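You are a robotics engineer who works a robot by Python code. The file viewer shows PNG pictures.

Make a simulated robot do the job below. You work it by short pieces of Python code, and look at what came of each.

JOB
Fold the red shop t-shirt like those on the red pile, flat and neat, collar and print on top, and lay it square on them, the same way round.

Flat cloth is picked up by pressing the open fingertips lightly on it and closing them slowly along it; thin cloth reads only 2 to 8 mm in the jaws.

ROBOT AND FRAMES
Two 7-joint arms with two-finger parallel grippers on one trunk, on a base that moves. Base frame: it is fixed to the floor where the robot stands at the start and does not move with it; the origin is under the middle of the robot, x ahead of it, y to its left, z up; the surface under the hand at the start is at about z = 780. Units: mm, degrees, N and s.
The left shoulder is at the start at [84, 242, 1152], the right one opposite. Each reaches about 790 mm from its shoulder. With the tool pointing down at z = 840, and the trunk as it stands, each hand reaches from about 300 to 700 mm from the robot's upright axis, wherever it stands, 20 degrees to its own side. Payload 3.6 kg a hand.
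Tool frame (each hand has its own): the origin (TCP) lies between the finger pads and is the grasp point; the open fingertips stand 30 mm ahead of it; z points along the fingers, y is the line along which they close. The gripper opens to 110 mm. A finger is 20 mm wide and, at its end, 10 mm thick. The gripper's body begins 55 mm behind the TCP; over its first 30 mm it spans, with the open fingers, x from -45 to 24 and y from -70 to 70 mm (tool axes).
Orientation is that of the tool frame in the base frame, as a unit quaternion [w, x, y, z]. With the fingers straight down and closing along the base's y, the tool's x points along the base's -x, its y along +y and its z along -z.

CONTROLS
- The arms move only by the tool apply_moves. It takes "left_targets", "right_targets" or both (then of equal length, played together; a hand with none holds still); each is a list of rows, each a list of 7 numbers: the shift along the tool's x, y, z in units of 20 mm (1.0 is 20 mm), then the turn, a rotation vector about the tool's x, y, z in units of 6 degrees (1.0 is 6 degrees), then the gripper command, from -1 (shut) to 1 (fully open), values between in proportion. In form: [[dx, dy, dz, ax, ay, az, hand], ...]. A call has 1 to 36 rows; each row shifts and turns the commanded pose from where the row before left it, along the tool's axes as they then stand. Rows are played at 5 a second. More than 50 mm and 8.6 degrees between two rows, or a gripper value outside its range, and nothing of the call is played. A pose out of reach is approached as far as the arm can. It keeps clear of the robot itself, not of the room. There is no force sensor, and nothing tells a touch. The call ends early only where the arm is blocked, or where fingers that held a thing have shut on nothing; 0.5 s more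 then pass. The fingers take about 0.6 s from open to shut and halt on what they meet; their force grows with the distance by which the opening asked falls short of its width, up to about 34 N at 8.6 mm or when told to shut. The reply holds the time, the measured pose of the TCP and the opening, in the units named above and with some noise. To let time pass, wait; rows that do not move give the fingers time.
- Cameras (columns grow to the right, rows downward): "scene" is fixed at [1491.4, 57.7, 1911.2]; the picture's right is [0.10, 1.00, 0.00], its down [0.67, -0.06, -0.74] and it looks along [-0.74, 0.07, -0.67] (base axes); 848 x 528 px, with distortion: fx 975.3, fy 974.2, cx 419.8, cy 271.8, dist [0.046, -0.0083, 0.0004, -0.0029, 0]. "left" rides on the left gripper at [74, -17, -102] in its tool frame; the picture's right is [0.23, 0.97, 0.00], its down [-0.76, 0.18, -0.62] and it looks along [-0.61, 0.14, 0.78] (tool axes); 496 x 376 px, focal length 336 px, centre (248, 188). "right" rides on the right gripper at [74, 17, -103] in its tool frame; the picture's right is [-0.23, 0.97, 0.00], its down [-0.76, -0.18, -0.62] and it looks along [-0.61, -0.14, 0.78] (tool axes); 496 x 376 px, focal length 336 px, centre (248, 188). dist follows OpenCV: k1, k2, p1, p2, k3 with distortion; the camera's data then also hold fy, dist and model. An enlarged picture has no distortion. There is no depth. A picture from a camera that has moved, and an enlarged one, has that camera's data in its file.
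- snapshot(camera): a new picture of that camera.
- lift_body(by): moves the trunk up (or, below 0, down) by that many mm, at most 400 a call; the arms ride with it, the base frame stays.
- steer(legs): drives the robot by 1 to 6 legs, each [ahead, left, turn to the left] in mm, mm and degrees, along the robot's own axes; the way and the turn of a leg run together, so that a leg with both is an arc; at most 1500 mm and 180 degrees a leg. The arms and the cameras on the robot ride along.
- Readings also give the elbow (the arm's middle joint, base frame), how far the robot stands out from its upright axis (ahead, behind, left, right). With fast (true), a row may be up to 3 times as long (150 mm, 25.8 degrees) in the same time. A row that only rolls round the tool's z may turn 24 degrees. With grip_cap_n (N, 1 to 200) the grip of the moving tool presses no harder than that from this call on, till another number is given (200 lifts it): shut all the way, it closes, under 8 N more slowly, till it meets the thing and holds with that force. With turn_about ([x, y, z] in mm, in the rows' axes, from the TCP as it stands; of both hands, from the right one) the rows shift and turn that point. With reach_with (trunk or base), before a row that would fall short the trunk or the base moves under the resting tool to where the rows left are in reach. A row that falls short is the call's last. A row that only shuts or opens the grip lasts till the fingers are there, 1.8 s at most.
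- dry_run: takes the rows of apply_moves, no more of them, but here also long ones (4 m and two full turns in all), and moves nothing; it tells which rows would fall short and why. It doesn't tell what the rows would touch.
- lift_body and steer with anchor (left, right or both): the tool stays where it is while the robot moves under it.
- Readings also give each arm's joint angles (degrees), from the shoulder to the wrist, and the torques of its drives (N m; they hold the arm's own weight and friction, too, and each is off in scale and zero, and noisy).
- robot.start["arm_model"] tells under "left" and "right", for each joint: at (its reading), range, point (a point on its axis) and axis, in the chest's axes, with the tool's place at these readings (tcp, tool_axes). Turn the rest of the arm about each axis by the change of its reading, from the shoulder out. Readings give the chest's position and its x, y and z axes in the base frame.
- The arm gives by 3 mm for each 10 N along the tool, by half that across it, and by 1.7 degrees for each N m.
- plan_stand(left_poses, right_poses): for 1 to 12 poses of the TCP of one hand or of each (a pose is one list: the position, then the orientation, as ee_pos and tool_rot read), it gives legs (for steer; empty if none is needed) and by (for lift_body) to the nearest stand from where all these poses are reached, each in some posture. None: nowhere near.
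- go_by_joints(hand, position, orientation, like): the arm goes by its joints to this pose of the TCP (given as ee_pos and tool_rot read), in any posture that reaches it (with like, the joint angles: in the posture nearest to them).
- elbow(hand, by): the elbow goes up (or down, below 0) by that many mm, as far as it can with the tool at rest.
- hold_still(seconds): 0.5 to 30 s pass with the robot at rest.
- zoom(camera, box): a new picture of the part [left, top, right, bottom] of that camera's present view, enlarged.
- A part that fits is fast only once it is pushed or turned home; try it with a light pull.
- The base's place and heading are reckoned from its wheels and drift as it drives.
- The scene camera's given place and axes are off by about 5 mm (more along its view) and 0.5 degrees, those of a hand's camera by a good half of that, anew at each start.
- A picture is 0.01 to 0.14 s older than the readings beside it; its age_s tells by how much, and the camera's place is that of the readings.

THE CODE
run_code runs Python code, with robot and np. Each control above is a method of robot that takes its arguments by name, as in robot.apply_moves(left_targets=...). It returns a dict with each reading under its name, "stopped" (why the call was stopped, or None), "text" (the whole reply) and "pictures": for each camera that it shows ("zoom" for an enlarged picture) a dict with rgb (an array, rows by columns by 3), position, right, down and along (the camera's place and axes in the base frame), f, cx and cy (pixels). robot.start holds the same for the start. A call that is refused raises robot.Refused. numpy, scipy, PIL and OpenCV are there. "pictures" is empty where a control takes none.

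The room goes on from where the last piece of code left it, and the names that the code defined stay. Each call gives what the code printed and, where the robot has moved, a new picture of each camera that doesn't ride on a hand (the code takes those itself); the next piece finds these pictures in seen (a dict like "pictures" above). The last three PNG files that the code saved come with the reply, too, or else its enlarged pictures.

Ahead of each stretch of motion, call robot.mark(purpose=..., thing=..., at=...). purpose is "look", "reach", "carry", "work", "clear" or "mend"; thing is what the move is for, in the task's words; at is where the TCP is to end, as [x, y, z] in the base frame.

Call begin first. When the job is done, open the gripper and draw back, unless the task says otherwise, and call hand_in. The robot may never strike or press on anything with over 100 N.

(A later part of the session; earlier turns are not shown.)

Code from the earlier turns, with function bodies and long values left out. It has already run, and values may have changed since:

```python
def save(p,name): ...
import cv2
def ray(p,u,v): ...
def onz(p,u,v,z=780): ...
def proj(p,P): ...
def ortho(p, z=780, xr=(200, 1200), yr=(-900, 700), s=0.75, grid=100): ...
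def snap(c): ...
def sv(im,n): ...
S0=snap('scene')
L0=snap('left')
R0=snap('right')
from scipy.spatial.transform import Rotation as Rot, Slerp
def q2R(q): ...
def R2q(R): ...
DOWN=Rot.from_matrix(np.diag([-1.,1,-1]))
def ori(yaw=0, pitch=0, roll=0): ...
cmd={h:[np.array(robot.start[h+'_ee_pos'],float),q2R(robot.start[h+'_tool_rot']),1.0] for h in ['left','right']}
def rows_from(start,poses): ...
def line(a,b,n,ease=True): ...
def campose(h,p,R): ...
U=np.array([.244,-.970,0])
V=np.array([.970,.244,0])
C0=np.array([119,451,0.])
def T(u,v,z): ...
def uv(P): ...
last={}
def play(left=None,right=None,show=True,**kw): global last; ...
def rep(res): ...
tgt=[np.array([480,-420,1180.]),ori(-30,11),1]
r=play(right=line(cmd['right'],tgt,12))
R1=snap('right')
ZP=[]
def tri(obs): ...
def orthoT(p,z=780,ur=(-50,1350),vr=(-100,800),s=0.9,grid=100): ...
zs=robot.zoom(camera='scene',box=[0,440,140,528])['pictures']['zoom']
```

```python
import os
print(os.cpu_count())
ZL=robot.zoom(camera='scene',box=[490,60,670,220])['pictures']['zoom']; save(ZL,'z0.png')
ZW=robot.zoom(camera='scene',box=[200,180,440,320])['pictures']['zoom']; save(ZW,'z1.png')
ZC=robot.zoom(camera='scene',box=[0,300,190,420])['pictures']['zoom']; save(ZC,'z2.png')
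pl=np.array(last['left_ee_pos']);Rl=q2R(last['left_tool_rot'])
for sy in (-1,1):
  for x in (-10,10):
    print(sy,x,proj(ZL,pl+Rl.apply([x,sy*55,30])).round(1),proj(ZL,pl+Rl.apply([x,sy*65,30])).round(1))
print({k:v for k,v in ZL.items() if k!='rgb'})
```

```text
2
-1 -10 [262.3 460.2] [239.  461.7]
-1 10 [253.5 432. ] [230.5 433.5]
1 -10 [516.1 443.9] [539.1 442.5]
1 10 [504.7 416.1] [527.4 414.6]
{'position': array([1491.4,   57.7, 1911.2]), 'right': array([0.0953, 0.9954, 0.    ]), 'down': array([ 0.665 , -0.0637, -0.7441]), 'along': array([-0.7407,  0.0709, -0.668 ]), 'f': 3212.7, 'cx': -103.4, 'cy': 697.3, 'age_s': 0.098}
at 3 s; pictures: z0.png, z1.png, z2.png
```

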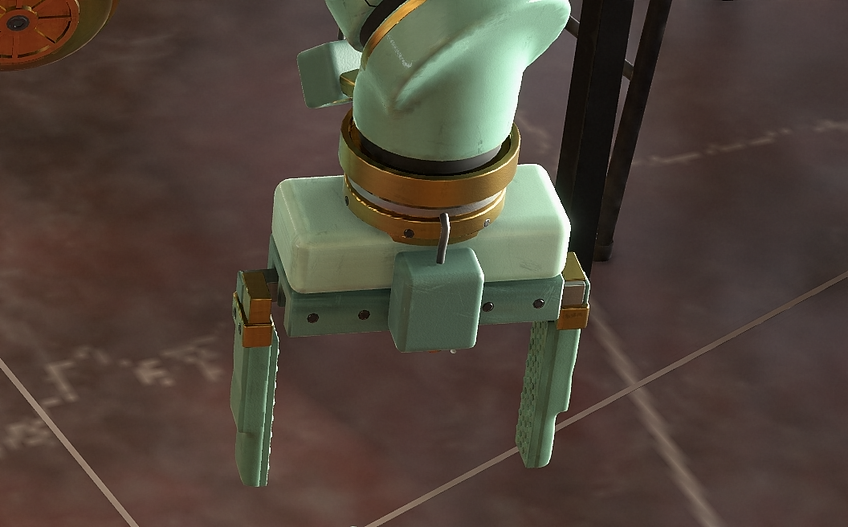

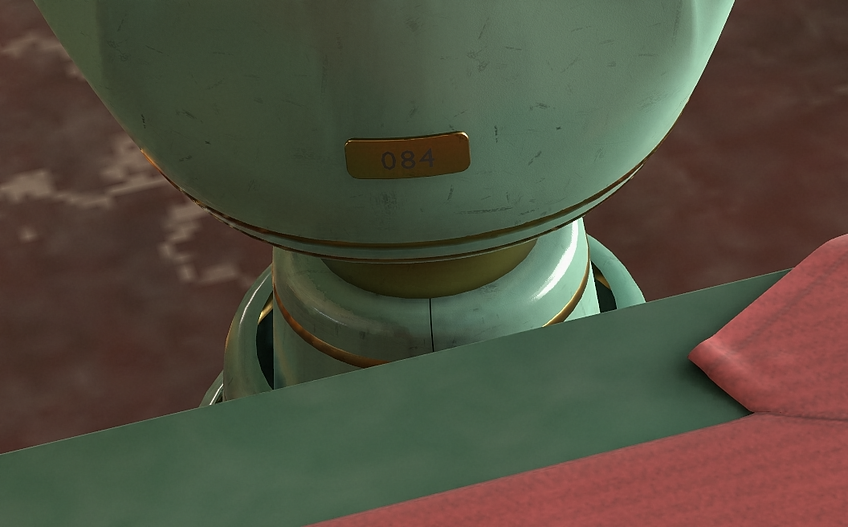

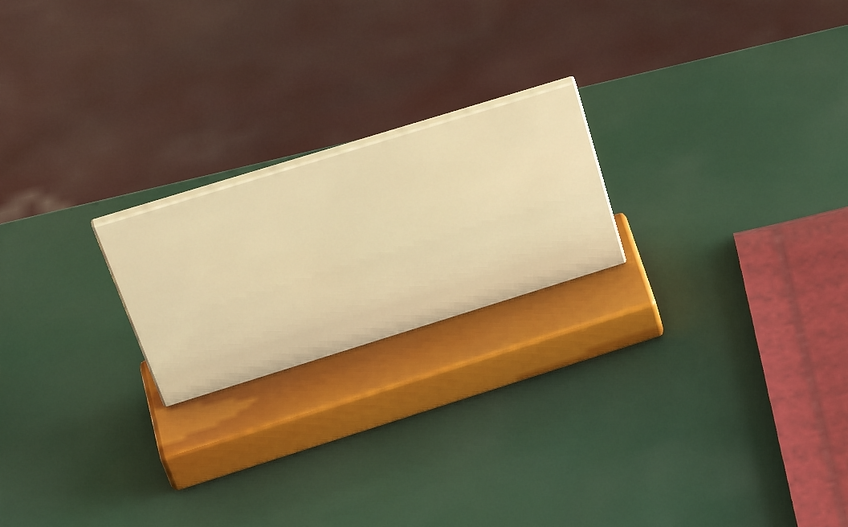

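```python
from scipy.optimize import least_squares
obs=[([-10,-60,30],(254.5,486)),([-10,60,30],(535.5,468))]
def corr(p,w):
    q=dict(p); Rr=Rot.from_rotvec(w)
    for k in ('right','down','along'): q[k]=Rr.apply(p[k])
    return q
def res_(w):
    q=corr(ZL,w); return np.concatenate([proj(q,pl+Rl.apply(a))-b for a,b in obs]+[w*300])
WS=least_squares(res_,np.zeros(3)).x; print(np.degrees(WS),res_(WS))
def scene(): return corr(snap('scene'),WS)
def zoomS(box): return corr(robot.zoom(camera='scene',box=box)['pictures']['zoom'],WS)
S0c=corr(S0,WS)
print('collar tip',tri([(S0c,660,386),(L0,337,108)]))
print('shoulder far',tri([(S0c,671,462),(L0,286,186)]))
print('table corner',tri([(S0c,785,525),(L0,332,242)]))
print('hem near',tri([(S0c,168,353),(R0,47,24)]))
a=onz(S0c,561,220);b=onz(S0c,0,350);c=onz(S0c,785,525)
print(a,b,c,np.degrees(np.arctan2(*(c-a)[[1,0]])),np.degrees(np.arctan2(*(b-a)[[1,0]])))
ZCc=corr(ZC,WS)
print('stand',onz(ZCc,662,334),onz(ZCc,176,489))
print('cardtop',tri([(ZCc,574,77),(R0,24,61)]))
zr=robot.zoom(camera='right',box=[60,60,200,200])['pictures']['zoom']
```

```text
[0.01267956 0.43368047 0.11269497] [ 2.0295739  -0.33647805 -2.02668464  0.11203405  0.06639003  2.27074564
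  0.59006948]
collar tip (array([515.32668153, 520.94818657, 777.04961867]), [1.2, 1.2])
shoulder far (array([661.19010307, 494.12533058, 780.25704272]), [1.9, 1.9])
table corner (array([773.5614979 , 620.26408396, 775.33035582]), [0.5, 0.5])
hem near (array([ 373.03662736, -244.51838567,  781.50738242]), [4.2, 4.2])
[ 97.0731352  452.09432118 780.        ] [ 341.90851772 -504.70137555  780.        ] [776.33023745 618.50319548 780.        ] 13.765575304459105 -75.64652614597068
stand [ 422.15043058 -262.6981697   780.        ] [ 479.19298845 -420.63662147  780.        ]
cardtop (array([ 383.25265567, -266.08218052,  855.8217748 ]), [20.0, 20.0])
at 3 s; pictures: 032_zoom.png
```

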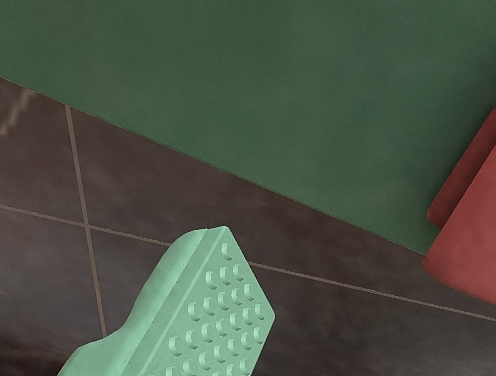

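```python
TH=14.1
V=np.array([np.cos(np.radians(TH)),np.sin(np.radians(TH)),0]);U=np.array([V[1],-V[0],0]);C0=np.array([97.,452,0])
print('robot uv',uv([0,0,0]))
for pb,pt in [((625,262),(574,77)),((166,405),(92,220))]:
    B=onz(ZCc,*pb,z=798); o,d=ray(ZCc,*pt); t=((B-o)@V)/(d@V); print('card',uv(B).round(),uv(o+d*t).round())
S=scene()
sv(orthoT(S,z=784,ur=(-50,1000),vr=(-60,720),s=1.2,grid=50),'oS.png')
sv(orthoT(L0,z=784,ur=(-50,500),vr=(200,750),s=1.2,grid=50),'oL.png')
sv(orthoT(R0,z=784,ur=(400,1050),vr=(0,600),s=1.2,grid=50),'oR.png')
AM=robot.start['arm_model']
def fk(h,q):
    m=AM[h]; Rm=np.eye(3); t=np.zeros(3); pts=[]
    for i in range(7):
        p=np.array(m['point'][i]); pts.append(Rm@p+t)
        ax=np.array(m['axis'][i]);ax=ax/np.linalg.norm(ax)
        Ri=Rot.from_rotvec(ax*np.radians(q[i]-m['at'][i])).as_matrix()
        t=t+Rm@(p-Ri@p); Rm=Rm@Ri
    return Rm@np.array(m['tcp'])+t, Rm@np.array(m['tool_axes']).T, pts
def chest(res): return np.array(res['chest position']),np.array(res['chest axes']).T
cp,cR=chest(last)
p,Rm,pts=fk('right',last['right_joint angles']); print(cp+cR@p,last['right_ee_pos'],np.degrees((Rot.from_matrix(cR@Rm).inv()*q2R(last['right_tool_rot'])).magnitude()))
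```

```text
robot uv [ 414.75149477 -204.19157081    0.        ]
card [779. 120. 798.] [779. 120. 890.]
card [937. 135. 798.] [938. 135. 890.]
[ 479.0319428  -421.29184341 1181.11110251] [479.6, -421.3, 1180.3] 0.1871893191319856
at 3 s; pictures: oS.png, oL.png, oR.png
```

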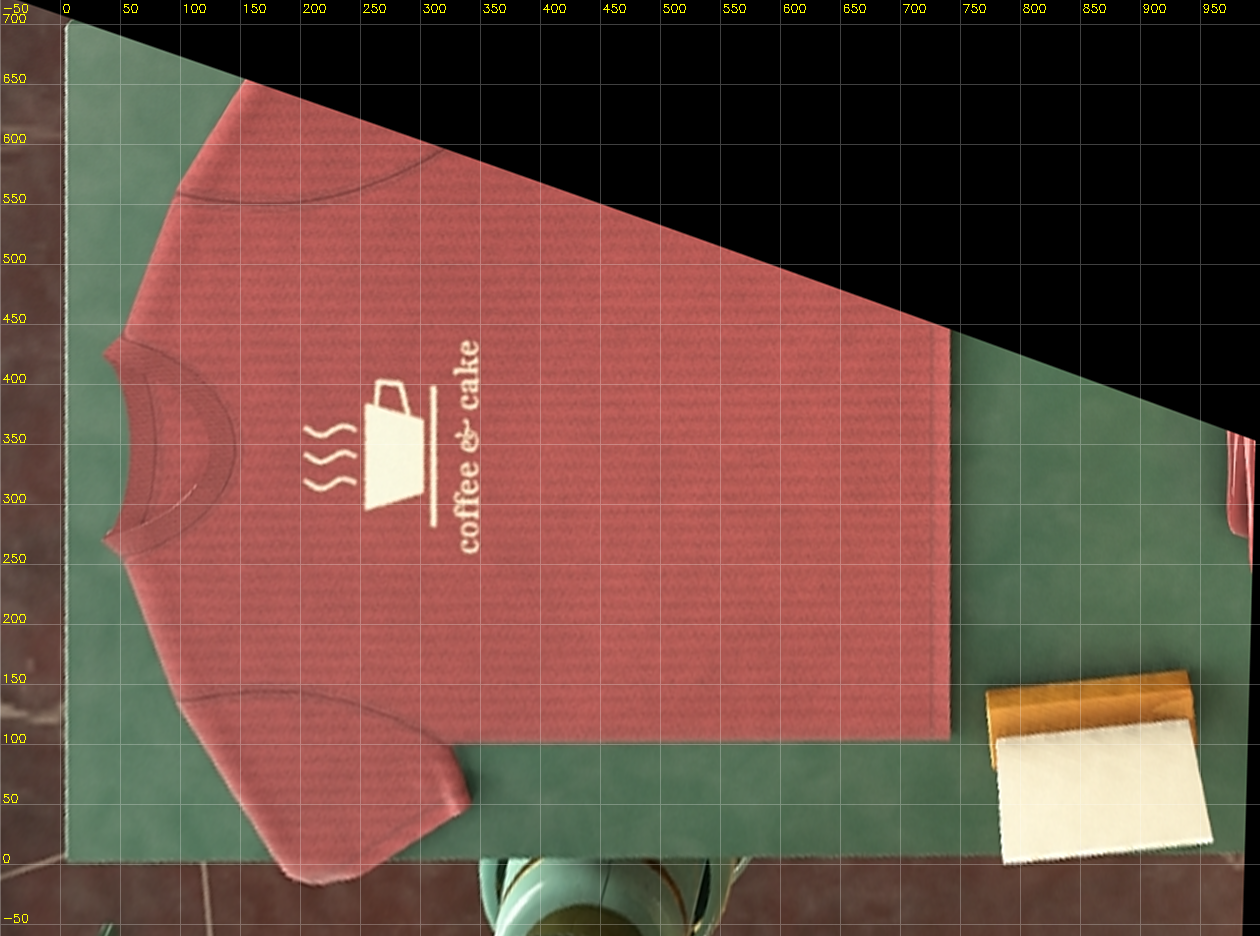

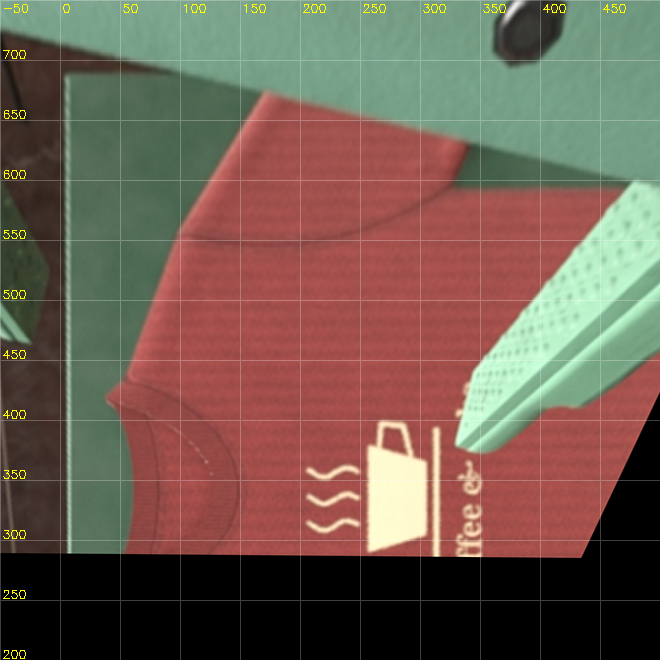

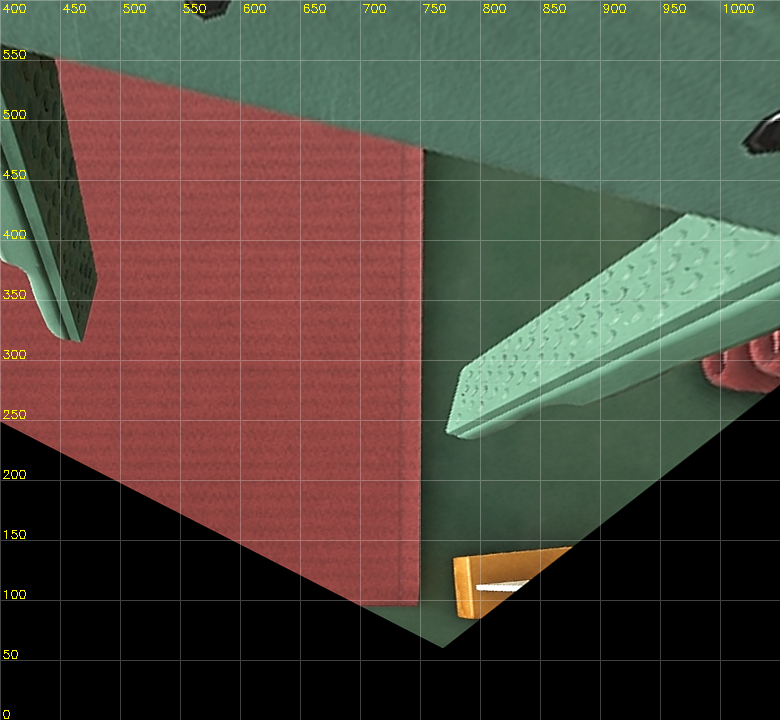

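```python
ZT=780.
def key2pose(k,virt=None):
    # k = (u,v,h,yaw,tilt,lean,gap): fingertip centre over the table; tilt>0 fingers point +v; lean>0 fingers point -u
    u,v,h,yaw,tilt,lean,gap=k
    R=Rot.from_euler('z',TH,degrees=True)*Rot.from_euler('y',-tilt,degrees=True)*Rot.from_euler('x',lean,degrees=True)*Rot.from_euler('z',yaw,degrees=True)*DOWN
    p=T(u,v,ZT+h)-R.apply([0,0,30])
    if virt is not None:
        p=virt[0].apply(p)+virt[1]; R=virt[0]*R
    return [p,R,float(np.clip(gap/55-1,-1,1))]
def pose2key(p,R,g,yaw_near=0):
    tip=uv(p+R.apply([0,0,30])); M=Rot.from_euler('z',-TH,degrees=True)*R*DOWN.inv()
    a,b,c=M.as_euler('YXZ',degrees=True); c+=360*np.round((yaw_near-c)/360)
    return np.array([tip[0],tip[1],tip[2]-ZT,c,-a,b,(g+1)*55])
from scipy.interpolate import PchipInterpolator
def spline(keys,ns):
    # keys: list of key vectors, ns: rows for each stretch; starts and ends at rest
    t=np.concatenate([[0],np.cumsum(ns)]).astype(float); K=np.array(keys,float)
    f=PchipInterpolator(t,K,axis=0); N=t[-1]; s=np.arange(1,N+1)
    r=min(3.,N/3); vv=N/(N-r)
    tt=np.where(s<r,vv*s*s/(2*r),np.where(s>N-r,N-vv*(N-s)**2/(2*r),vv*(s-r/2)))
    return [f(x) for x in tt]
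def P(keys,virt=None): return [key2pose(k,virt) for k in keys]
def virt_for(u,v,head):
    # maps base-frame targets so that a dry run from the present stand equals one from stand (u,v,heading)
    x,y,hd=last['robot x, y, heading']; Rv=Rot.from_euler('z',hd-head,degrees=True)
    return (Rv,np.array([x,y,0])-Rv.apply(T(u,v,0)))
def dry(L=None,R=None,virt=None):
    a={}
    if L is not None: a['left_targets']=rows_from(cmd['left'],P(L,virt))
    if R is not None: a['right_targets']=rows_from(cmd['right'],P(R,virt))
    r=robot.dry_run(**a); print(r['text']); return r
vt=virt_for(415,-204,TH)
def curkey(h,yaw_near,virt=None):
    p,R,g=cmd[h]
    if virt is not None: p=virt[0].inv().apply(p-virt[1]); R=virt[0].inv()*R
    return pose2key(p,R,g,yaw_near)
kl=curkey('left',0,vt);kr=curkey('right',-30,vt);print(kl.round(),kr.round())
def seq(u,yaw,k0):
    mid=(k0+np.array([u,205,150,yaw,0,0,55]))/2
    return [mid,(u,205,100,yaw,0,0,55),(u,205,0,yaw,0,0,55),(u,350,240,yaw,0,0,0),(u,140,12,yaw,30,0,0),(u,120,90,yaw,25,0,40),(u,400,60,yaw,0,0,55),(u,400,0,yaw,0,0,55),(u,165,230,yaw,0,0,0),(u,385,15,yaw,-15,0,0),(u,385,15,yaw,-25,0,0)]
r=dry(seq(90,-90,kl),seq(720,-270,kr),vt); print(r.keys())
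```

```text
[ 45. 214. 295.   0.   0.   0. 110.] [838. 280. 371. -30.  10.  -5. 110.]
left hand would fall short: row 6, 7, 8, 10, 11 (row 6: joint 4 at its end (1 is at the shoulder); short by 82.0 mm and 4.0 degrees; the last pose is in reach with the trunk moved by -150.0 mm; with reach_with the robot looks for a place from which the rows are in reach)
right hand would fall short: row 5, 6, 7, 11 (row 5: joint 4, 5 at its end (1 is at the shoulder); short by 56.0 mm and 5.0 degrees; the last pose is in reach with the trunk moved by -150.0 mm; with reach_with the robot looks for a place from which the rows are in reach)
dict_keys(['stopped', 'text', 'left hand would fall short', 'right hand would fall short', 'pictures'])
at 3 s; pictures: scene
```

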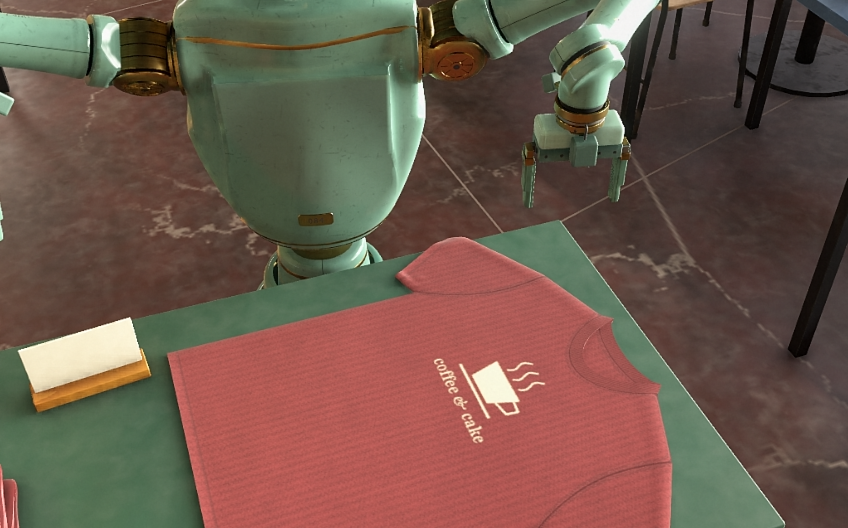

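```python
import re
def dryq(L=None,R=None,virt=None):
    a={}
    if L is not None: a['left_targets']=rows_from(cmd['left'],P(L,virt))
    if R is not None: a['right_targets']=rows_from(cmd['right'],P(R,virt))
    r=robot.dry_run(**a); return r['text'].replace('; with reach_with the robot looks for a place from which the rows are in reach','').replace(' (1 is at the shoulder)','')
for v in (420,460,500,540,580,620,660,700,750):
    print(v,dryq(L=[(90,250,100,-90,0,0,55),(90,v,0,-90,0,0,55)],virt=vt))
for v,t in ((400,-25),(440,-25),(480,-25),(480,-35),(520,-25)):
    print(v,t,dryq(L=[(90,250,100,-90,0,0,55),(90,v,10,-90,t,0,55)],virt=vt))
for v,t in ((240,30),(220,30),(200,30),(180,30),(160,30),(220,45),(180,15)):
    print(v,t,dryq(L=[(90,205,100,-90,0,0,55),(90,350,240,-90,0,0,0),(90,v,10,-90,t,0,55),(90,v-20,60,-90,t,0,55)],virt=vt))
    print(v,t,dryq(R=[(780,240,250,-150,0,0,55),(720,205,100,-270,0,0,55),(720,350,240,-270,0,0,0),(720,v,10,-270,t,0,55),(720,v-20,60,-270,t,0,55)],virt=vt))
```

```text
420 left hand would fall short: row 2 (row 2: joint 1, 2 at its end; short by 52.0 mm and 0.0 degrees; another posture of the arm reaches the last pose)
460 left hand would fall short: row 2 (row 2: joint 1, 2 at its end; short by 86.0 mm and 0.0 degrees; the last pose is in reach with the trunk moved by -100.0 mm)
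500 left hand would fall short: row 2 (row 2: joint 1, 2 at its end; short by 121.0 mm and 0.0 degrees; the last pose is in reach with the trunk moved by -200.0 mm)
540 left hand would fall short: row 2 (row 2: joint 1, 2 at its end; short by 157.0 mm and 0.0 degrees; the last pose is in reach with the trunk moved by -150.0 mm)
580 left hand would fall short: row 2 (row 2: joint 1, 2 at its end; short by 195.0 mm and 0.0 degrees; no clear posture reaches the last pose from here; it does with the base 100.0 mm ahead and 0.0 to the left and the trunk moved by -150.0)
620 left hand would fall short: row 2 (row 2: joint 1, 2 at its end; short by 232.0 mm and 0.0 degrees; no clear posture reaches the last pose from here; it does with the base 200.0 mm ahead and 0.0 to the left and the trunk moved by -150.0)
660 left hand would fall short: row 2 (row 2: joint 1, 2 at its end; short by 270.0 mm and 0.0 degrees; no clear posture reaches the last pose from here; it does with the base 200.0 mm ahead and 0.0 to the left and the trunk moved by -150.0)
700 left hand would fall short: row 2 (row 2: joint 1, 2 at its end; short by 308.0 mm and 0.0 degrees; no clear posture reaches the last pose from here; it does with the base 300.0 mm ahead and 0.0 to the left)
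750 left hand would fall short: row 2 (row 2: joint 1, 2 at its end; short by 356.0 mm and 0.0 degrees; no clear posture reaches the last pose from here; it does with the base 300.0 mm ahead and 0.0 to the left and the trunk moved by -150.0)
400 -25 left hand would fall short: row 2 (row 2: joint 1, 2 at its end; short by 84.0 mm and 11.0 degrees; the last pose is in reach with the trunk moved by -150.0 mm)
440 -25 left hand would fall short: row 2 (row 2: joint 1, 2 at its end; short by 113.0 mm and 13.0 degrees; the last pose is in reach with the trunk moved by -250.0 mm)
480 -25 left hand would fall short: row 2 (row 2: joint 1, 2 at its end; short by 145.0 mm and 14.0 degrees; the last pose is in reach with the trunk moved by -250.0 mm)
480 -35 left hand would fall short: row 2 (row 2: joint 1, 2 at its end; short by 160.0 mm and 22.0 degrees; no clear posture reaches the last pose from here; it does with the base 200.0 mm ahead and 0.0 to the left and the trunk moved by -150.0)
520 -25 left hand would fall short: row 2 (row 2: joint 1, 2 at its end; short by 179.0 mm and 15.0 degrees; no clear posture reaches the last pose from here; it does with the base 200.0 mm ahead and 0.0 to the left and the trunk moved by -150.0)
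240 30 every row is in reach
240 30 right hand would fall short: row 4, 5 (row 4: joint 5 at its end; short by 15.0 mm and 2.0 degrees; another posture of the arm reaches the last pose)
220 30 every row is in reach
220 30 right hand would fall short: row 4, 5 (row 4: joint 5 at its end; short by 22.0 mm and 2.0 degrees; another posture of the arm reaches the last pose)
200 30 every row is in reach
200 30 right hand would fall short: row 4, 5 (row 4: joint 5 at its end; short by 31.0 mm and 3.0 degrees; the last pose is in reach with the trunk moved by 50.0 mm)
180 30 left hand would fall short: row 4 (row 4: joint 4 at its end; short by 21.0 mm and 0.0 degrees; the last pose is in reach with the trunk moved by 50.0 mm)
180 30 right hand would fall short: row 4, 5 (row 4: joint 5 at its end; short by 40.0 mm and 4.0 degrees; the last pose is in reach with the trunk moved by 50.0 mm)
160 30 left hand would fall short: row 4 (row 4: joint 4 at its end; short by 39.0 mm and 0.0 degrees; the last pose is in reach with the trunk moved by 50.0 mm)
160 30 right hand would fall short: row 4, 5 (row 4: joint 5 at its end; short by 49.0 mm and 4.0 degrees; the last pose is in reach with the trunk moved by 50.0 mm)
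220 45 every row is in reach
220 45 right hand would fall short: row 4, 5 (row 4: joint 5 at its end; short by 75.0 mm and 12.0 degrees; the last pose is in reach with the trunk moved by 50.0 mm)
180 15 every row is in reach
180 15 every row is in reach
at 3 s; pictures: scene
```

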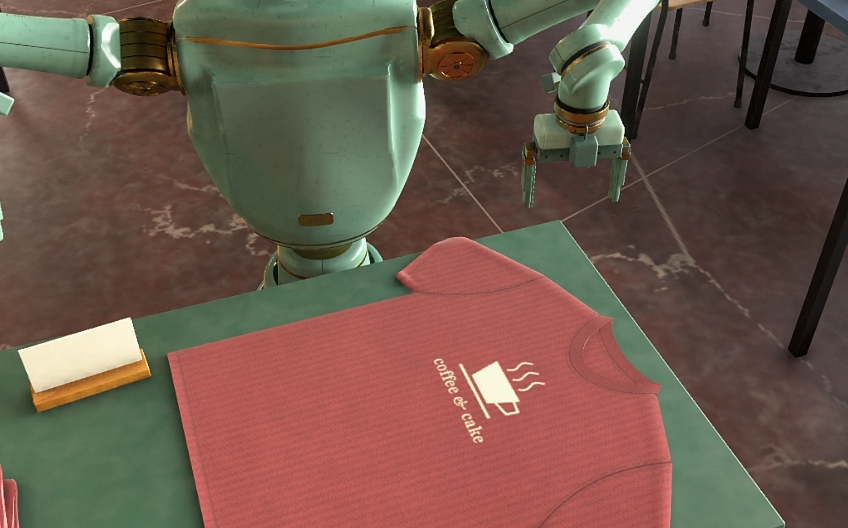

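```python
def rotm(ax,a):
    x,y,z=ax;c=np.cos(a);s=np.sin(a);C=1-c
    return np.array([[c+x*x*C,x*y*C-z*s,x*z*C+y*s],[y*x*C+z*s,c+y*y*C,y*z*C-x*s],[z*x*C-y*s,z*y*C+x*s,c+z*z*C]])
MM={}
for h in ('left','right'):
    m=AM[h]; ax=np.array(m['axis']);ax/=np.linalg.norm(ax,axis=1)[:,None]
    MM[h]=(np.array(m['point']),ax,np.array(m['at']),np.array(m['tcp']),Rot.from_matrix(np.array(m['tool_axes']).T).as_matrix(),np.array(m['range']))
def fkj(h,q):
    pt,ax,at,tcp,R0,_=MM[h]; Rm=np.eye(3);t=np.zeros(3);ps=[];as_=[]
    for i in range(7):
        ps.append(Rm@pt[i]+t);as_.append(Rm@ax[i])
        Ri=rotm(ax[i],np.radians(q[i]-at[i])); t=t+Rm@(pt[i]-Ri@pt[i]); Rm=Rm@Ri
    p=Rm@tcp+t; ps=np.array(ps);as_=np.array(as_)
    J=np.vstack([np.cross(as_,p-ps).T,as_.T*200])
    return p,Rm@R0,ps,J
def ik(h,p,R,q0,it=60,null=None):
    q=np.array(q0,float)
    for k in range(it):
        pp,RR,ps,J=fkj(h,q)
        e=np.concatenate([p-pp,200*Rot.from_matrix(R@RR.T).as_rotvec()])
        Jp=J.T@np.linalg.inv(J@J.T+np.eye(6)*100)
        dq=np.degrees(Jp@e)
        if null is not None and k<it-10: dq+=(np.eye(7)-Jp@J)@null(q)
        n=np.abs(dq).max(); q+=dq*min(1,15/max(n,1e-9))
        if null is None and np.linalg.norm(e)<.05: break
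    return q,np.linalg.norm(e),ps
def toChest(k,stand=(415,-204,TH),ch=None):
    p,R,g=key2pose(k); Rb=Rot.from_euler('z',stand[2],degrees=True)
    p=Rb.inv().apply(p-T(stand[0],stand[1],0)); R=(Rb.inv()*R).as_matrix()
    c,CR=ch if ch else (np.array([63.5,0,1155.]),Rot.from_euler('y',10.24,degrees=True).as_matrix())
    return CR.T@(p-c),CR.T@R,c,CR
rng=np.random.default_rng(0)
def sols(h,k,n=150,**kw):
    p,R,c,CR=toChest(k,**kw); rg=MM[h][5]; out=[]
    for i in range(n):
        q,e,ps=ik(h,p,R,rng.uniform(rg[:,0],rg[:,1]))
        q=(q+180)%360-180
        mg=min((q-rg[:,0]).min(),(rg[:,1]-q).min())
        if e<1 and mg>0: out.append((mg,q,c+CR@ps[3]))
    return out
for h,k in (('left',(90,205,60,-90,0,0,55)),('right',(720,205,60,90,0,0,55))):
    o=sols(h,k,300); o.sort(key=lambda a:(np.sign(a[1][5]),a[2][2]))
    print(h)
    for a in o[::2]: print(round(a[0]),a[1].round(),a[2].round())
```

```text
left
1 [  28.   44.  -13.  120.  127. -163.   17.] [178. 453. 941.]
8 [  28.   46.  -16.  120.  122. -156.   12.] [179. 462. 950.]
12 [  29.   48.  -17.  120.  120. -152.   10.] [179. 467. 957.]
17 [  30.   50.  -19.  120.  118. -147.    8.] [180. 474. 965.]
22 [  32.   52.  -22.  120.  116. -142.    5.] [181. 482. 977.]
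24 [  33.   55.  -25.  120.  114. -137.    3.] [182. 489. 987.]
24 [  39.   60.  -34.  120.  112. -127.   -1.] [ 186.  503. 1012.]
24 [  41.   61.  -37.  120.  111. -124.   -2.] [ 187.  507. 1022.]
24 [  42.   62.  -38.  120.  111. -123.   -2.] [ 188.  508. 1026.]
24 [  43.   62.  -39.  120.  110. -122.   -3.] [ 188.  509. 1028.]
24 [  47.   64.  -45.  120.  110. -118.   -4.] [ 191.  514. 1041.]
24 [  51.   66.  -50.  120.  109. -114.   -5.] [ 193.  518. 1053.]
24 [  52.   66.  -51.  120.  109. -114.   -5.] [ 193.  518. 1055.]
24 [  58.   68.  -58.  120.  108. -110.   -6.] [ 196.  521. 1068.]
24 [ 90.  71. -96. 120. 107. -93. -11.] [ 211.  526. 1125.]
24 [ 100.   70. -108.  120.  106.  -89.  -12.] [ 216.  525. 1142.]
24 [ 103.   69. -112.  120.  106.  -87.  -12.] [ 218.  524. 1148.]
0 [-66. 113.  55. 120. 106. -81. -14.] [ 225.  520. 1170.]
5 [-61. 114.  49. 120. 106. -78. -15.] [ 229.  517. 1181.]
15 [ 119.   65. -132.  120.  106.  -77.  -15.] [ 230.  516. 1183.]
5 [ 128.   62. -142.  120.  106.  -70.  -17.] [ 239.  508. 1206.]
15 [-51. 119.  36. 120. 107. -69. -17.] [ 241.  506. 1211.]
18 [-48. 122.  30. 120. 107. -64. -19.] [ 247.  498. 1226.]
19 [-47. 122.  30. 120. 107. -64. -19.] [ 247.  498. 1227.]
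21 [-45. 124.  27. 120. 107. -61. -20.] [ 251.  492. 1236.]
21 [-44. 126.  25. 120. 107. -59. -20.] [ 254.  488. 1242.]
15 [-40. 132.  17. 120. 109. -50. -24.] [ 267.  467. 1268.]
5 [-37. 142.   8. 120. 113. -37. -30.] [ 285.  430. 1300.]
1 [  37.   58.  -30.  120. -163.  131.   85.] [ 184.  498. 1003.]
7 [  40.   61.  -36.  120. -157.  125.   91.] [ 187.  506. 1019.]
10 [  43.   62.  -39.  120. -154.  122.   93.] [ 188.  509. 1028.]
12 [  44.   63.  -41.  120. -152.  121.   94.] [ 189.  511. 1033.]
14 [  47.   64.  -45.  120. -150.  118.   96.] [ 191.  514. 1041.]
17 [  51.   66.  -50.  120. -147.  115.   99.] [ 193.  517. 1052.]
19 [  53.   67.  -53.  120. -145.  113.  101.] [ 194.  519. 1058.]
20 [  55.   67.  -55.  120. -144.  111.  102.] [ 195.  520. 1062.]
22 [  58.   68.  -59.  120. -142.  109.  103.] [ 197.  521. 1069.]
24 [  64.   69.  -66.  120. -139.  106.  106.] [ 200.  524. 1081.]
24 [  78.   70.  -83.  120. -133.   99.  110.] [ 206.  526. 1106.]
24 [  83.   71.  -88.  120. -132.   97.  111.] [ 208.  526. 1114.]
24 [  87.   71.  -93.  120. -130.   95.  113.] [ 210.  526. 1120.]
24 [  89.   71.  -95.  120. -129.   94.  113.] [ 211.  526. 1124.]
24 [  90.   70.  -97.  120. -129.   93.  113.] [ 211.  526. 1126.]
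24 [  91.   70.  -97.  120. -129.   93.  114.] [ 212.  526. 1126.]
24 [  95.   70. -102.  120. -127.   91.  115.] [ 214.  526. 1133.]
24 [ 108.   69. -118.  120. -122.   84.  118.] [ 221.  522. 1157.]
16 [ 119.   66. -131.  120. -117.   77.  121.] [ 230.  516. 1182.]
7 [ -59.  115.   47.  120. -117.   76.  122.] [ 231.  515. 1186.]
7 [ -59.  115.   46.  120. -116.   76.  122.] [ 232.  515. 1187.]
11 [ 123.   64. -136.  120. -115.   74.  123.] [ 234.  513. 1193.]
8 [ 125.   63. -139.  120. -114.   72.  123.] [ 236.  511. 1199.]
1 [ 130.   60. -146.  120. -110.   67.  125.] [ 243.  503. 1217.]
20 [ -46.  123.   29.  120. -107.   63.  127.] [ 249.  495. 1231.]
18 [ -42.  129.   21.  120. -101.   55.  129.] [ 260.  479. 1255.]
15 [-40. 132.  18. 120. -98.  51. 130.] [ 266.  468. 1267.]
right
9 [  31.   46.  -20.  121.  122. -155.   16.] [ 189. -457.  951.]
16 [  33.   49.  -24.  121.  119. -148.   12.] [ 190. -468.  964.]
23 [  36.   53.  -29.  121.  115. -139.    8.] [ 193. -481.  982.]
23 [  40.   56.  -35.  121.  113. -131.    4.] [ 196. -492. 1002.]
23 [  41.   57.  -37.  121.  112. -129.    4.] [ 197. -495. 1007.]
23 [  43.   58.  -39.  121.  111. -127.    3.] [ 198. -498. 1013.]
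23 [  46.   60.  -43.  121.  111. -124.    2.] [ 200. -502. 1023.]
23 [  50.   62.  -48.  121.  110. -119.    0.] [ 203. -507. 1037.]
23 [  61.   66.  -63.  121.  108. -110.   -2.] [ 210. -515. 1066.]
23 [  77.   68.  -81.  121.  107. -101.   -5.] [ 218. -519. 1098.]
23 [  79.   68.  -83.  121.  107. -100.   -5.] [ 219. -519. 1102.]
23 [ 88.  68. -94. 121. 107. -95.  -6.] [ 224. -520. 1119.]
23 [  93.   67. -100.  121.  106.  -92.   -7.] [ 227. -519. 1129.]
23 [ 106.   66. -115.  121.  106.  -85.   -9.] [ 235. -516. 1155.]
2 [-64. 117.  53. 121. 106. -79. -11.] [ 242. -510. 1177.]
17 [ 118.   63. -130.  121.  106.  -77.  -11.] [ 244. -509. 1183.]
9 [ 124.   60. -138.  121.  106.  -72.  -12.] [ 250. -502. 1201.]
4 [ 128.   57. -143.  121.  106.  -67.  -14.] [ 256. -495. 1216.]
19 [-47. 128.  28. 121. 107. -59. -16.] [ 266. -479. 1241.]
0 [ 30.  44. -18. 121. 164. 160.  58.] [ 188. -451.  944.]
3 [  41.   57.  -37.  121. -161.  130.   90.] [ 197. -495. 1006.]
4 [  42.   58.  -38.  121. -160.  129.   91.] [ 198. -496. 1009.]
5 [  43.   58.  -39.  121. -159.  127.   93.] [ 199. -498. 1014.]
7 [  45.   60.  -42.  121. -157.  125.   95.] [ 200. -501. 1020.]
14 [  51.   63.  -50.  121. -150.  118.  100.] [ 204. -508. 1041.]
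15 [  53.   63.  -52.  121. -149.  117.  101.] [ 205. -510. 1045.]
19 [  59.   65.  -60.  121. -145.  112.  105.] [ 209. -514. 1060.]
22 [  63.   66.  -65.  121. -142.  109.  107.] [ 211. -516. 1071.]
23 [  65.   66.  -67.  121. -141.  108.  108.] [ 212. -516. 1074.]
23 [  69.   67.  -72.  121. -139.  105.  110.] [ 214. -518. 1083.]
23 [  74.   67.  -77.  121. -137.  103.  112.] [ 217. -519. 1092.]
23 [  79.   68.  -83.  121. -135.  100.  113.] [ 219. -519. 1102.]
23 [  82.   68.  -87.  121. -133.   98.  115.] [ 221. -520. 1108.]
23 [  87.   68.  -93.  121. -131.   96.  116.] [ 223. -520. 1117.]
23 [  89.   68.  -95.  121. -130.   95.  117.] [ 224. -520. 1120.]
23 [  94.   67. -101.  121. -128.   92.  118.] [ 227. -519. 1130.]
23 [  96.   67. -103.  121. -128.   91.  119.] [ 228. -519. 1134.]
23 [  99.   67. -107.  121. -126.   89.  120.] [ 230. -518. 1140.]
23 [ 104.   66. -114.  121. -124.   86.  121.] [ 234. -516. 1151.]
20 [ 115.   63. -127.  121. -119.   79.  125.] [ 242. -511. 1177.]
19 [ 116.   63. -128.  121. -118.   78.  125.] [ 243. -510. 1180.]
12 [ 122.   61. -135.  121. -115.   73.  127.] [ 249. -504. 1196.]
4 [ 127.   58. -143.  121. -111.   68.  129.] [ 255. -496. 1214.]
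14 [ -52.  123.   36.  121. -110.   67.  130.] [ 257. -493. 1219.]
18 [ -48.  127.   30.  121. -107.   61.  132.] [ 264. -483. 1236.]
3 [-39. 144.  12. 121. -88.  38. 135.] [ 293. -422. 1298.]
at 3 s; pictures: none, as the robot has not moved
```

```python
QN=np.array([80,68,-85,115,107,-98,-8.])
def best(h,k,q0=QN,**kw):
    p,R,c,CR=toChest(k,**kw); rg=MM[h][5]
    def null(q):
        return -0.15*(q-QN)*np.array([1,1,1,0,.3,.3,0])
    q,e,ps=ik(h,p,R,q0,it=60,null=null)
    mg=min((q-rg[:,0]).min(),(rg[:,1]-q).min())
    return q,e,mg,c+CR@ps[3]
def chk(h,ks,**kw):
    q=QN
    for k in ks:
        q,e,mg,el=best(h,k,q,**kw); print(h,k,'e',round(e,1),'mg',round(mg),q.round(),el.round())
for h,u,y in (('left',95,-90),('right',724,90)):
    chk(h,[(u,205,170,y,0,0,55),(u,205,0,y,0,0,55),(u,380,235,y,0,0,0),(u,150,8,y,25,0,0),(u,140,50,y,15,0,0),(u,412,0,y,0,0,55),(u,175,230,y,0,0,0)])
chk('left',[(415,152,0,0,0,0,55),(415,152,400,0,0,0,55),(330,200,420,-45,0,0,55),(295,270,440,-90,20,0,55),(295,550,440,-90,55,0,55),(295,250,70,-90,60,0,55)])
chk('right',[(415,390,0,180,0,0,55),(415,390,400,180,0,0,55),(500,340,420,135,0,0,55),(535,270,440,90,20,0,55),(535,550,440,90,55,0,55),(535,250,70,90,60,0,55)])
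```

```text
left (95, 205, 170, -90, 0, 0, 55) e 0.0 mg 21 [  93.   71.  -77.  123.  130. -118.    2.] [ 210.  528. 1141.]
left (95, 205, 0, -90, 0, 0, 55) e 0.0 mg 28 [ 74.  67. -89. 116.  96. -88. -13.] [ 216.  518. 1087.]
left (95, 380, 235, -90, 0, 0, 0) e 0.0 mg 29 [ 104.   44.  -80.   74.  135. -129.  -13.] [ 327.  437. 1172.]
left (95, 150, 8, -90, 25, 0, 0) e 0.0 mg 3 [ 65.  83. -98. 141.  45. -71.   7.] [ 133.  548. 1111.]
left (95, 140, 50, -90, 15, 0, 0) e 0.0 mg 1 [ 73.  85. -91. 143.  75. -82.  -1.] [ 132.  550. 1126.]
left (95, 412, 0, -90, 0, 0, 55) e 0.0 mg 53 [ 82.  34. -84.  55. 108. -92. -42.] [ 344.  392. 1068.]
left (95, 175, 230, -90, 0, 0, 0) e 0.0 mg 16 [ 100.   74.  -73.  128.  147. -129.   12.] [ 196.  533. 1160.]
right (724, 205, 170, 90, 0, 0, 55) e 0.0 mg 20 [  93.   70.  -78.  124.  131. -118.    4.] [ 218. -524. 1140.]
right (724, 205, 0, 90, 0, 0, 55) e 0.0 mg 28 [ 74.  66. -89. 116.  96. -89. -10.] [ 223. -514. 1084.]
right (724, 380, 235, 90, 0, 0, 0) e 0.0 mg 29 [ 104.   43.  -80.   75.  135. -129.  -12.] [ 330. -433. 1172.]
right (724, 150, 8, 90, 25, 0, 0) e 0.0 mg 2 [ 65.  81. -98. 142.  46. -74.  10.] [ 143. -546. 1104.]
right (724, 140, 50, 90, 15, 0, 0) e 0.0 mg 0 [ 73.  83. -91. 144.  75. -84.   3.] [ 143. -548. 1120.]
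right (724, 412, 0, 90, 0, 0, 55) e 0.0 mg 53 [ 82.  33. -84.  55. 108. -93. -40.] [ 346. -389. 1067.]
right (724, 175, 230, 90, 0, 0, 0) e 0.0 mg 16 [ 101.   72.  -74.  128.  147. -129.   14.] [ 205. -530. 1161.]
left (415, 152, 0, 0, 0, 0, 55) e 0.0 mg 35 [  74.   14.  -93.  109.   98. -109.  131.] [ 360.  289. 1014.]
left (415, 152, 400, 0, 0, 0, 55) e 0.0 mg -7 [ 130.   11.  -75.   97.  171. -132.  142.] [ 350.  276. 1311.]
left (330, 200, 420, -45, 0, 0, 55) e 0.0 mg -13 [ 131.   24.  -78.   95.  177. -141.   90.] [ 333.  343. 1310.]
left (295, 270, 440, -90, 20, 0, 55) e 0.0 mg 10 [ 130.   29.  -76.   98.  154. -138.   34.] [ 326.  370. 1301.]
left (295, 550, 440, -90, 55, 0, 55) e 0.0 mg 39 [115.  16. -76.  63.  80. -88. -17.] [ 378.  303. 1235.]
left (295, 250, 70, -90, 60, 0, 55) e 0.0 mg 10 [  67.   37. -103.  134.   31. -122.   51.] [302. 404. 998.]
right (415, 390, 0, 180, 0, 0, 55) e 0.0 mg 17 [  82.   -6.  -86.   38.  103.  -95. -106.] [ 376. -180. 1060.]
right (415, 390, 400, 180, 0, 0, 55) e 12.1 mg 2 [ 122.  -21.  -23.    9.  100. -155.  -86.] [ 346. -123. 1273.]
right (500, 340, 420, 135, 0, 0, 55) e 0.0 mg -36 [ 137.  -32.  -68.  -34.  134. -152.  -72.] [ 278.  -55. 1311.]
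right (535, 270, 440, 90, 20, 0, 55) e 0.0 mg -78 [ 137.  -52.  -98.  -76.  144. -147.  -56.] [ 220.   22. 1249.]
right (535, 550, 440, 90, 55, 0, 55) e 0.0 mg -43 [ 117.  -32. -103.  -41.  125.  -72.  -79.] [ 323.  -52. 1219.]
right (535, 250, 70, 90, 60, 0, 55) e 0.0 mg -113 [  71.  -76.  -70. -111.  222.  -47. -197.] [ 131.   67. 1136.]
at 3 s; pictures: none, as the robot has not moved
```

```python
def sync(res):
    global last; last=res
    for h in ('left','right'): cmd[h]=[np.array(res[h+'_ee_pos'],float),q2R(res[h+'_tool_rot']),cmd[h][2]]
kR=(724,205,150,90,0,0,110);kL=(95,205,150,-90,0,0,110)
robot.mark(purpose='reach',thing='red t-shirt, near fold line at the hem',at=key2pose(kR)[0].tolist())
r=robot.steer(legs=[[-18,0,TH]]); sync(r); print(r['stopped']); rep(r)
p,R,g=key2pose(kR)
r=robot.go_by_joints(hand='right',position=p.tolist(),orientation=R2q(R),like=[85,66,-78,119,122,-112,0]); sync(r); print(r['stopped']); rep(r)
robot.mark(purpose='reach',thing='red t-shirt, near fold line at the shoulder',at=key2pose(kL)[0].tolist())
p,R,g=key2pose(kL)
r=robot.go_by_joints(hand='left',position=p.tolist(),orientation=R2q(R),like=[85,67,-78,118,122,-112,0]); sync(r); print(r['stopped']); rep(r)
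L2=snap('left');R2=snap('right');save(L2,'L.png');save(R2,'R.png')
sv(np.hstack([orthoT(L2,z=784,ur=(0,350),vr=(0,400),s=1.6,grid=50),orthoT(R2,z=784,ur=(470,820),vr=(0,400),s=1.6,grid=50)]),'o.png')
```

```text
None
left pos [ 296.9  459.5 1105. ] uv [  41.4  195.7 1105. ] err [0. 0. 0.] 0.0 gap 110.0 J [-8.2, 119.9, 28.2, 111.8, 150.9, -103.3, 65.6]
right pos [ 551.2 -291.7 1180.1] uv [ 831.9  259.3 1180.1] err [0. 0. 0.] 0.0 gap 110.0 J [151.8, 63.3, -118.2, 94.1, -121.4, 126.3, -168.3]
clock 4.7 base [-17.9, 0.3, 14.6] chest [45.0, 13.3, 1155.1] [0.9536, 0.243, -0.1779]
None
left pos [ 296.7  459.7 1105. ] uv [  41.2  195.6 1105. ] err [0. 0. 0.] 0.0 gap 110.0 J [-8.2, 119.9, 28.2, 111.8, 150.9, -103.3, 65.6]
right pos [ 472.4 -200.6  959.5] uv [724.4 205.1 959.5] err [0. 0. 0.] 0.0 gap 110.0 J [88.6, 68.1, -76.8, 120.4, 126.1, -115.7, 0.6]
clock 9.8 base [-17.9, 0.3, 14.6] chest [44.7, 13.5, 1155.2] [0.9537, 0.2428, -0.1776]
None
left pos [319.3 409.8 959.9] uv [ 95.1 205.3 959.9] err [0. 0. 0.] 0.0 gap 110.0 J [87.9, 68.1, -75.8, 119.6, 126.3, -116.3, -0.7]
right pos [ 472.6 -200.3  959.4] uv [724.1 205.4 959.4] err [0. 0. 0.] 0.0 gap 110.0 J [88.6, 68.0, -76.7, 120.3, 126.1, -115.8, 0.7]
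clock 13.0 base [-17.9, 0.3, 14.6] chest [44.7, 13.5, 1155.1] [0.9537, 0.2428, -0.1777]
at 13 s; pictures: scene, L.png, R.png, o.png
```

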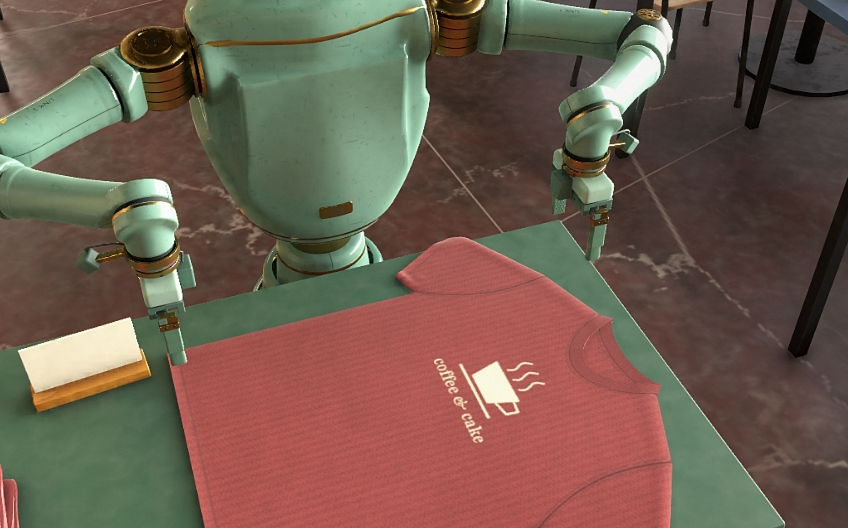

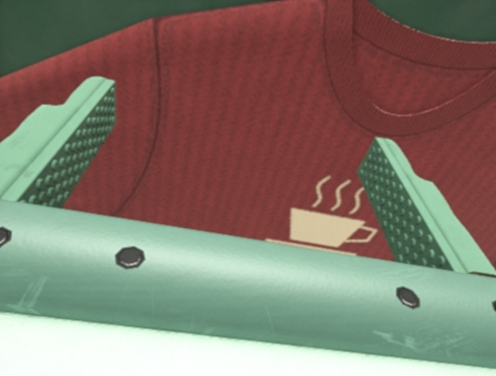

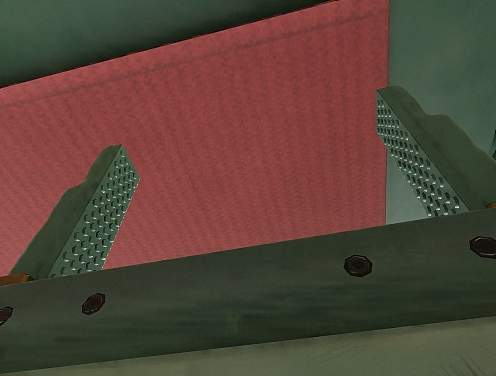

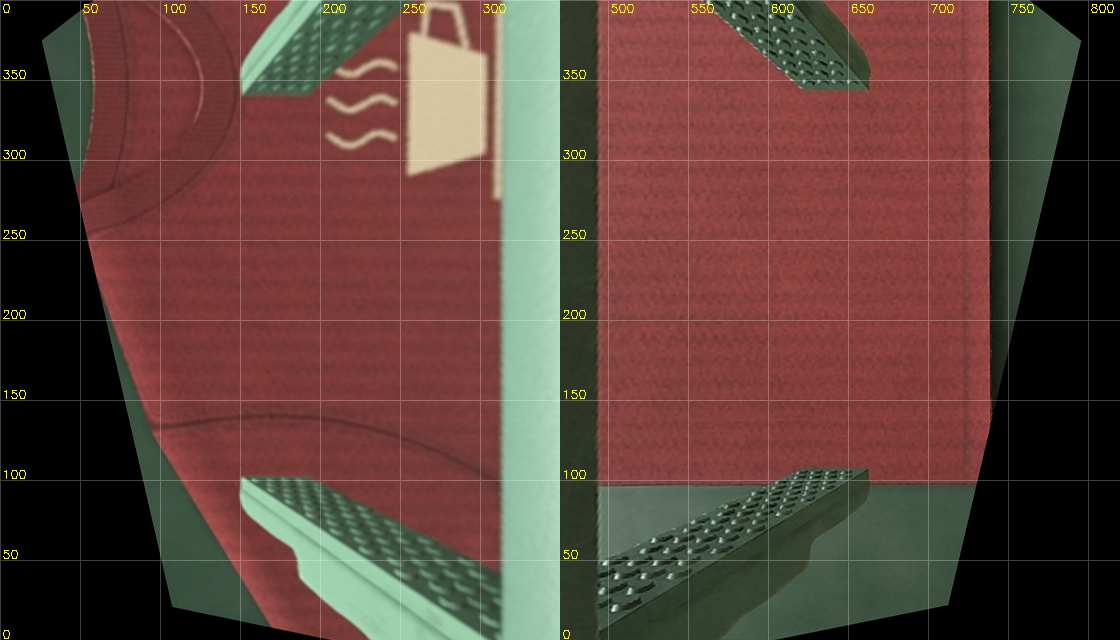

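```python
K={'left':np.array(kL,float),'right':np.array(kR,float)}
def go(L=None,R=None,ns=None,show=True,**kw):
    a={}
    for h,ks in (('left',L),('right',R)):
        if ks is not None:
            pts=spline([K[h]]+[np.array(k,float) for k in ks],ns); a[h]=P(pts); K[h]=np.array(ks[-1],float)
    r=play(show=show,**a,**kw)
    return r
def zerr(r,h): return r[h+'_ee_pos'][2]-cmd[h][0][2]
robot.mark(purpose='reach',thing='red t-shirt, near fold line',at=key2pose((720,202,0,90,0,0,56))[0].tolist())
r=go([(95,202,7,-90,0,0,56)],[(720,202,7,90,0,0,56)],[8])
print(r['left_joint torques'],r['right_joint torques'])
def press(hands=('left','right'),thr=1.3,step=2.,hmin=-8):
    done={h:False for h in hands}
    while not all(done.values()):
        a={}
        for h in hands:
            if not done[h]:
                k=K[h].copy();k[2]-=step;a['L' if h=='left' else 'R']=[k]
        r=go(ns=[1],show=False,**a)
        for h in hands:
            e=zerr(r,h); print(h,round(K[h][2],1),round(e,1),r[h+'_joint torques'][:4],end=' | ')
            if e>thr or K[h][2]<=hmin: done[h]=True
        print(r['clock'])
    return r
r=press(); rep(r)
save(snap('left'),'L.png');save(snap('right'),'R.png')
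```

```text
left pos [316.9 409.  816.2] uv [ 95.3 202.8 816.2] err [ 0.8 -0.1 -0.8] 0.3 gap 55.1 J [67.4, 64.6, -78.2, 113.6, 98.3, -94.7, -12.1]
right pos [ 468.5 -196.6  817.6] uv [719.6 202.3 817.6] err [0.2 0.5 0.6] 0.3 gap 55.1 J [68.3, 64.0, -79.1, 114.6, 98.3, -95.1, -10.3]
clock 15.3 base [-17.9, 0.3, 14.6] chest [44.8, 13.5, 1155.1] [0.9537, 0.2428, -0.1777]
[13.7, 3.11, 8.56, 2.32, 0.01, -0.1, -0.07] [8.34, 3.18, 4.27, 2.96, 0.13, -0.02, 0.06]
left 5.0 0.1 [12.94, 2.83, 8.37, 2.03] | right 5.0 1.4 [7.68, 3.15, 3.62, 3.09] | 15.8
left 3.0 -0.3 [13.36, 3.06, 8.11, 2.18] | right 5.0 1.4 [7.32, 3.22, 3.64, 2.58] | 16.3
left 1.0 1.2 [11.97, 2.29, 7.07, 2.35] | right 5.0 1.4 [7.19, 3.04, 3.65, 2.5] | 16.9
left -1.0 3.0 [9.6, 2.12, 6.2, 0.87] | right 5.0 1.5 [6.93, 2.92, 3.73, 2.18] | 17.2
left pos [316.9 409.1 812. ] uv [ 95.2 202.8 812. ] err [0.8 0.  3. ] 0.5 gap 55.1 J [66.8, 64.4, -78.2, 113.1, 97.3, -94.0, -12.5]
right pos [ 468.7 -196.9  816.5] uv [719.9 202.4 816.5] err [0.4 0.2 1.5] 0.4 gap 55.1 J [68.1, 63.9, -79.1, 114.4, 98.0, -94.8, -10.5]
clock 17.2 base [-17.9, 0.3, 14.6] chest [44.2, 13.0, 1155.5] [0.9538, 0.243, -0.1769]
at 17 s; pictures: scene, L.png, R.png
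```

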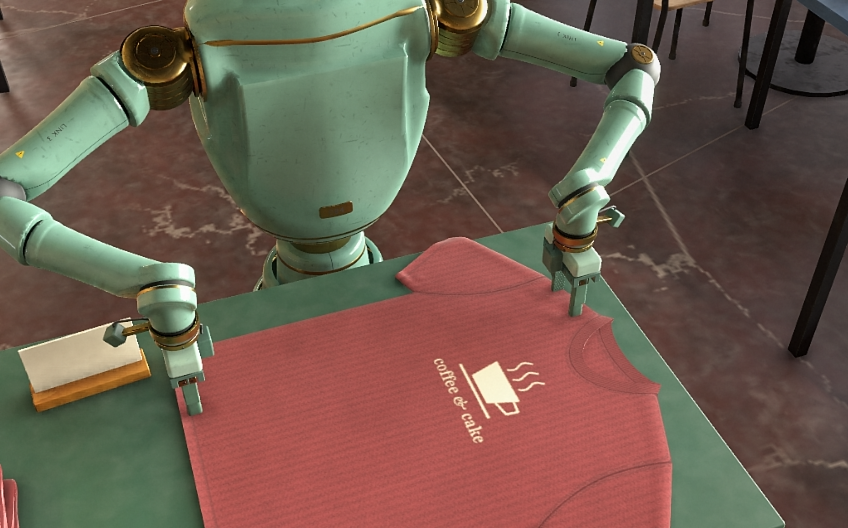

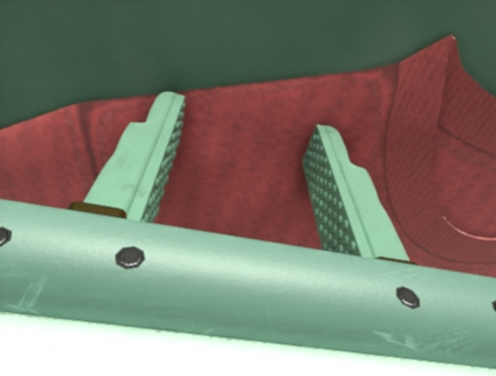

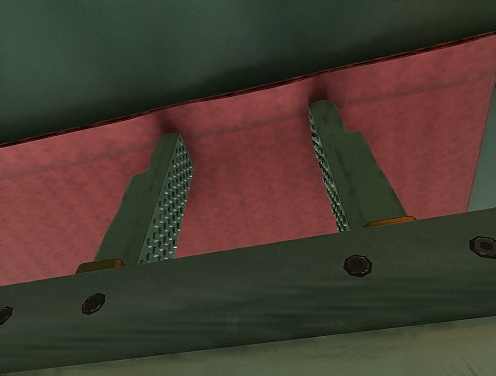

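```python
k=K['right'].copy();k[2]-=2
r=go(R=[k],ns=[1]); print(r['right_joint torques'])
def zoomH(c,box,name,f=2):
    z=robot.zoom(camera=c,box=box)['pictures']['zoom']
    sv(cv2.resize(np.asarray(z['rgb']),None,fx=f,fy=f,interpolation=cv2.INTER_CUBIC),name); return z
z=zoomH('right',[130,40,370,200],'R.png')
```

```text
left pos [316.9 409.1 812. ] uv [ 95.2 202.8 812. ] err [0.8 0.  3. ] 0.5 gap 55.1 J [66.8, 64.4, -78.2, 113.1, 97.3, -94.0, -12.5]
right pos [ 468.5 -196.8  816.2] uv [719.8 202.3 816.2] err [0.2 0.3 3.2] 0.5 gap 55.1 J [68.0, 64.0, -79.1, 114.4, 97.8, -94.7, -10.4]
clock 17.6 base [-17.9, 0.3, 14.6] chest [44.1, 13.1, 1155.5] [0.9538, 0.2429, -0.1769]
[6.03, 3.18, 2.88, 3.1, 0.32, 0.16, 0.07]
at 18 s; pictures: scene, R.png
```

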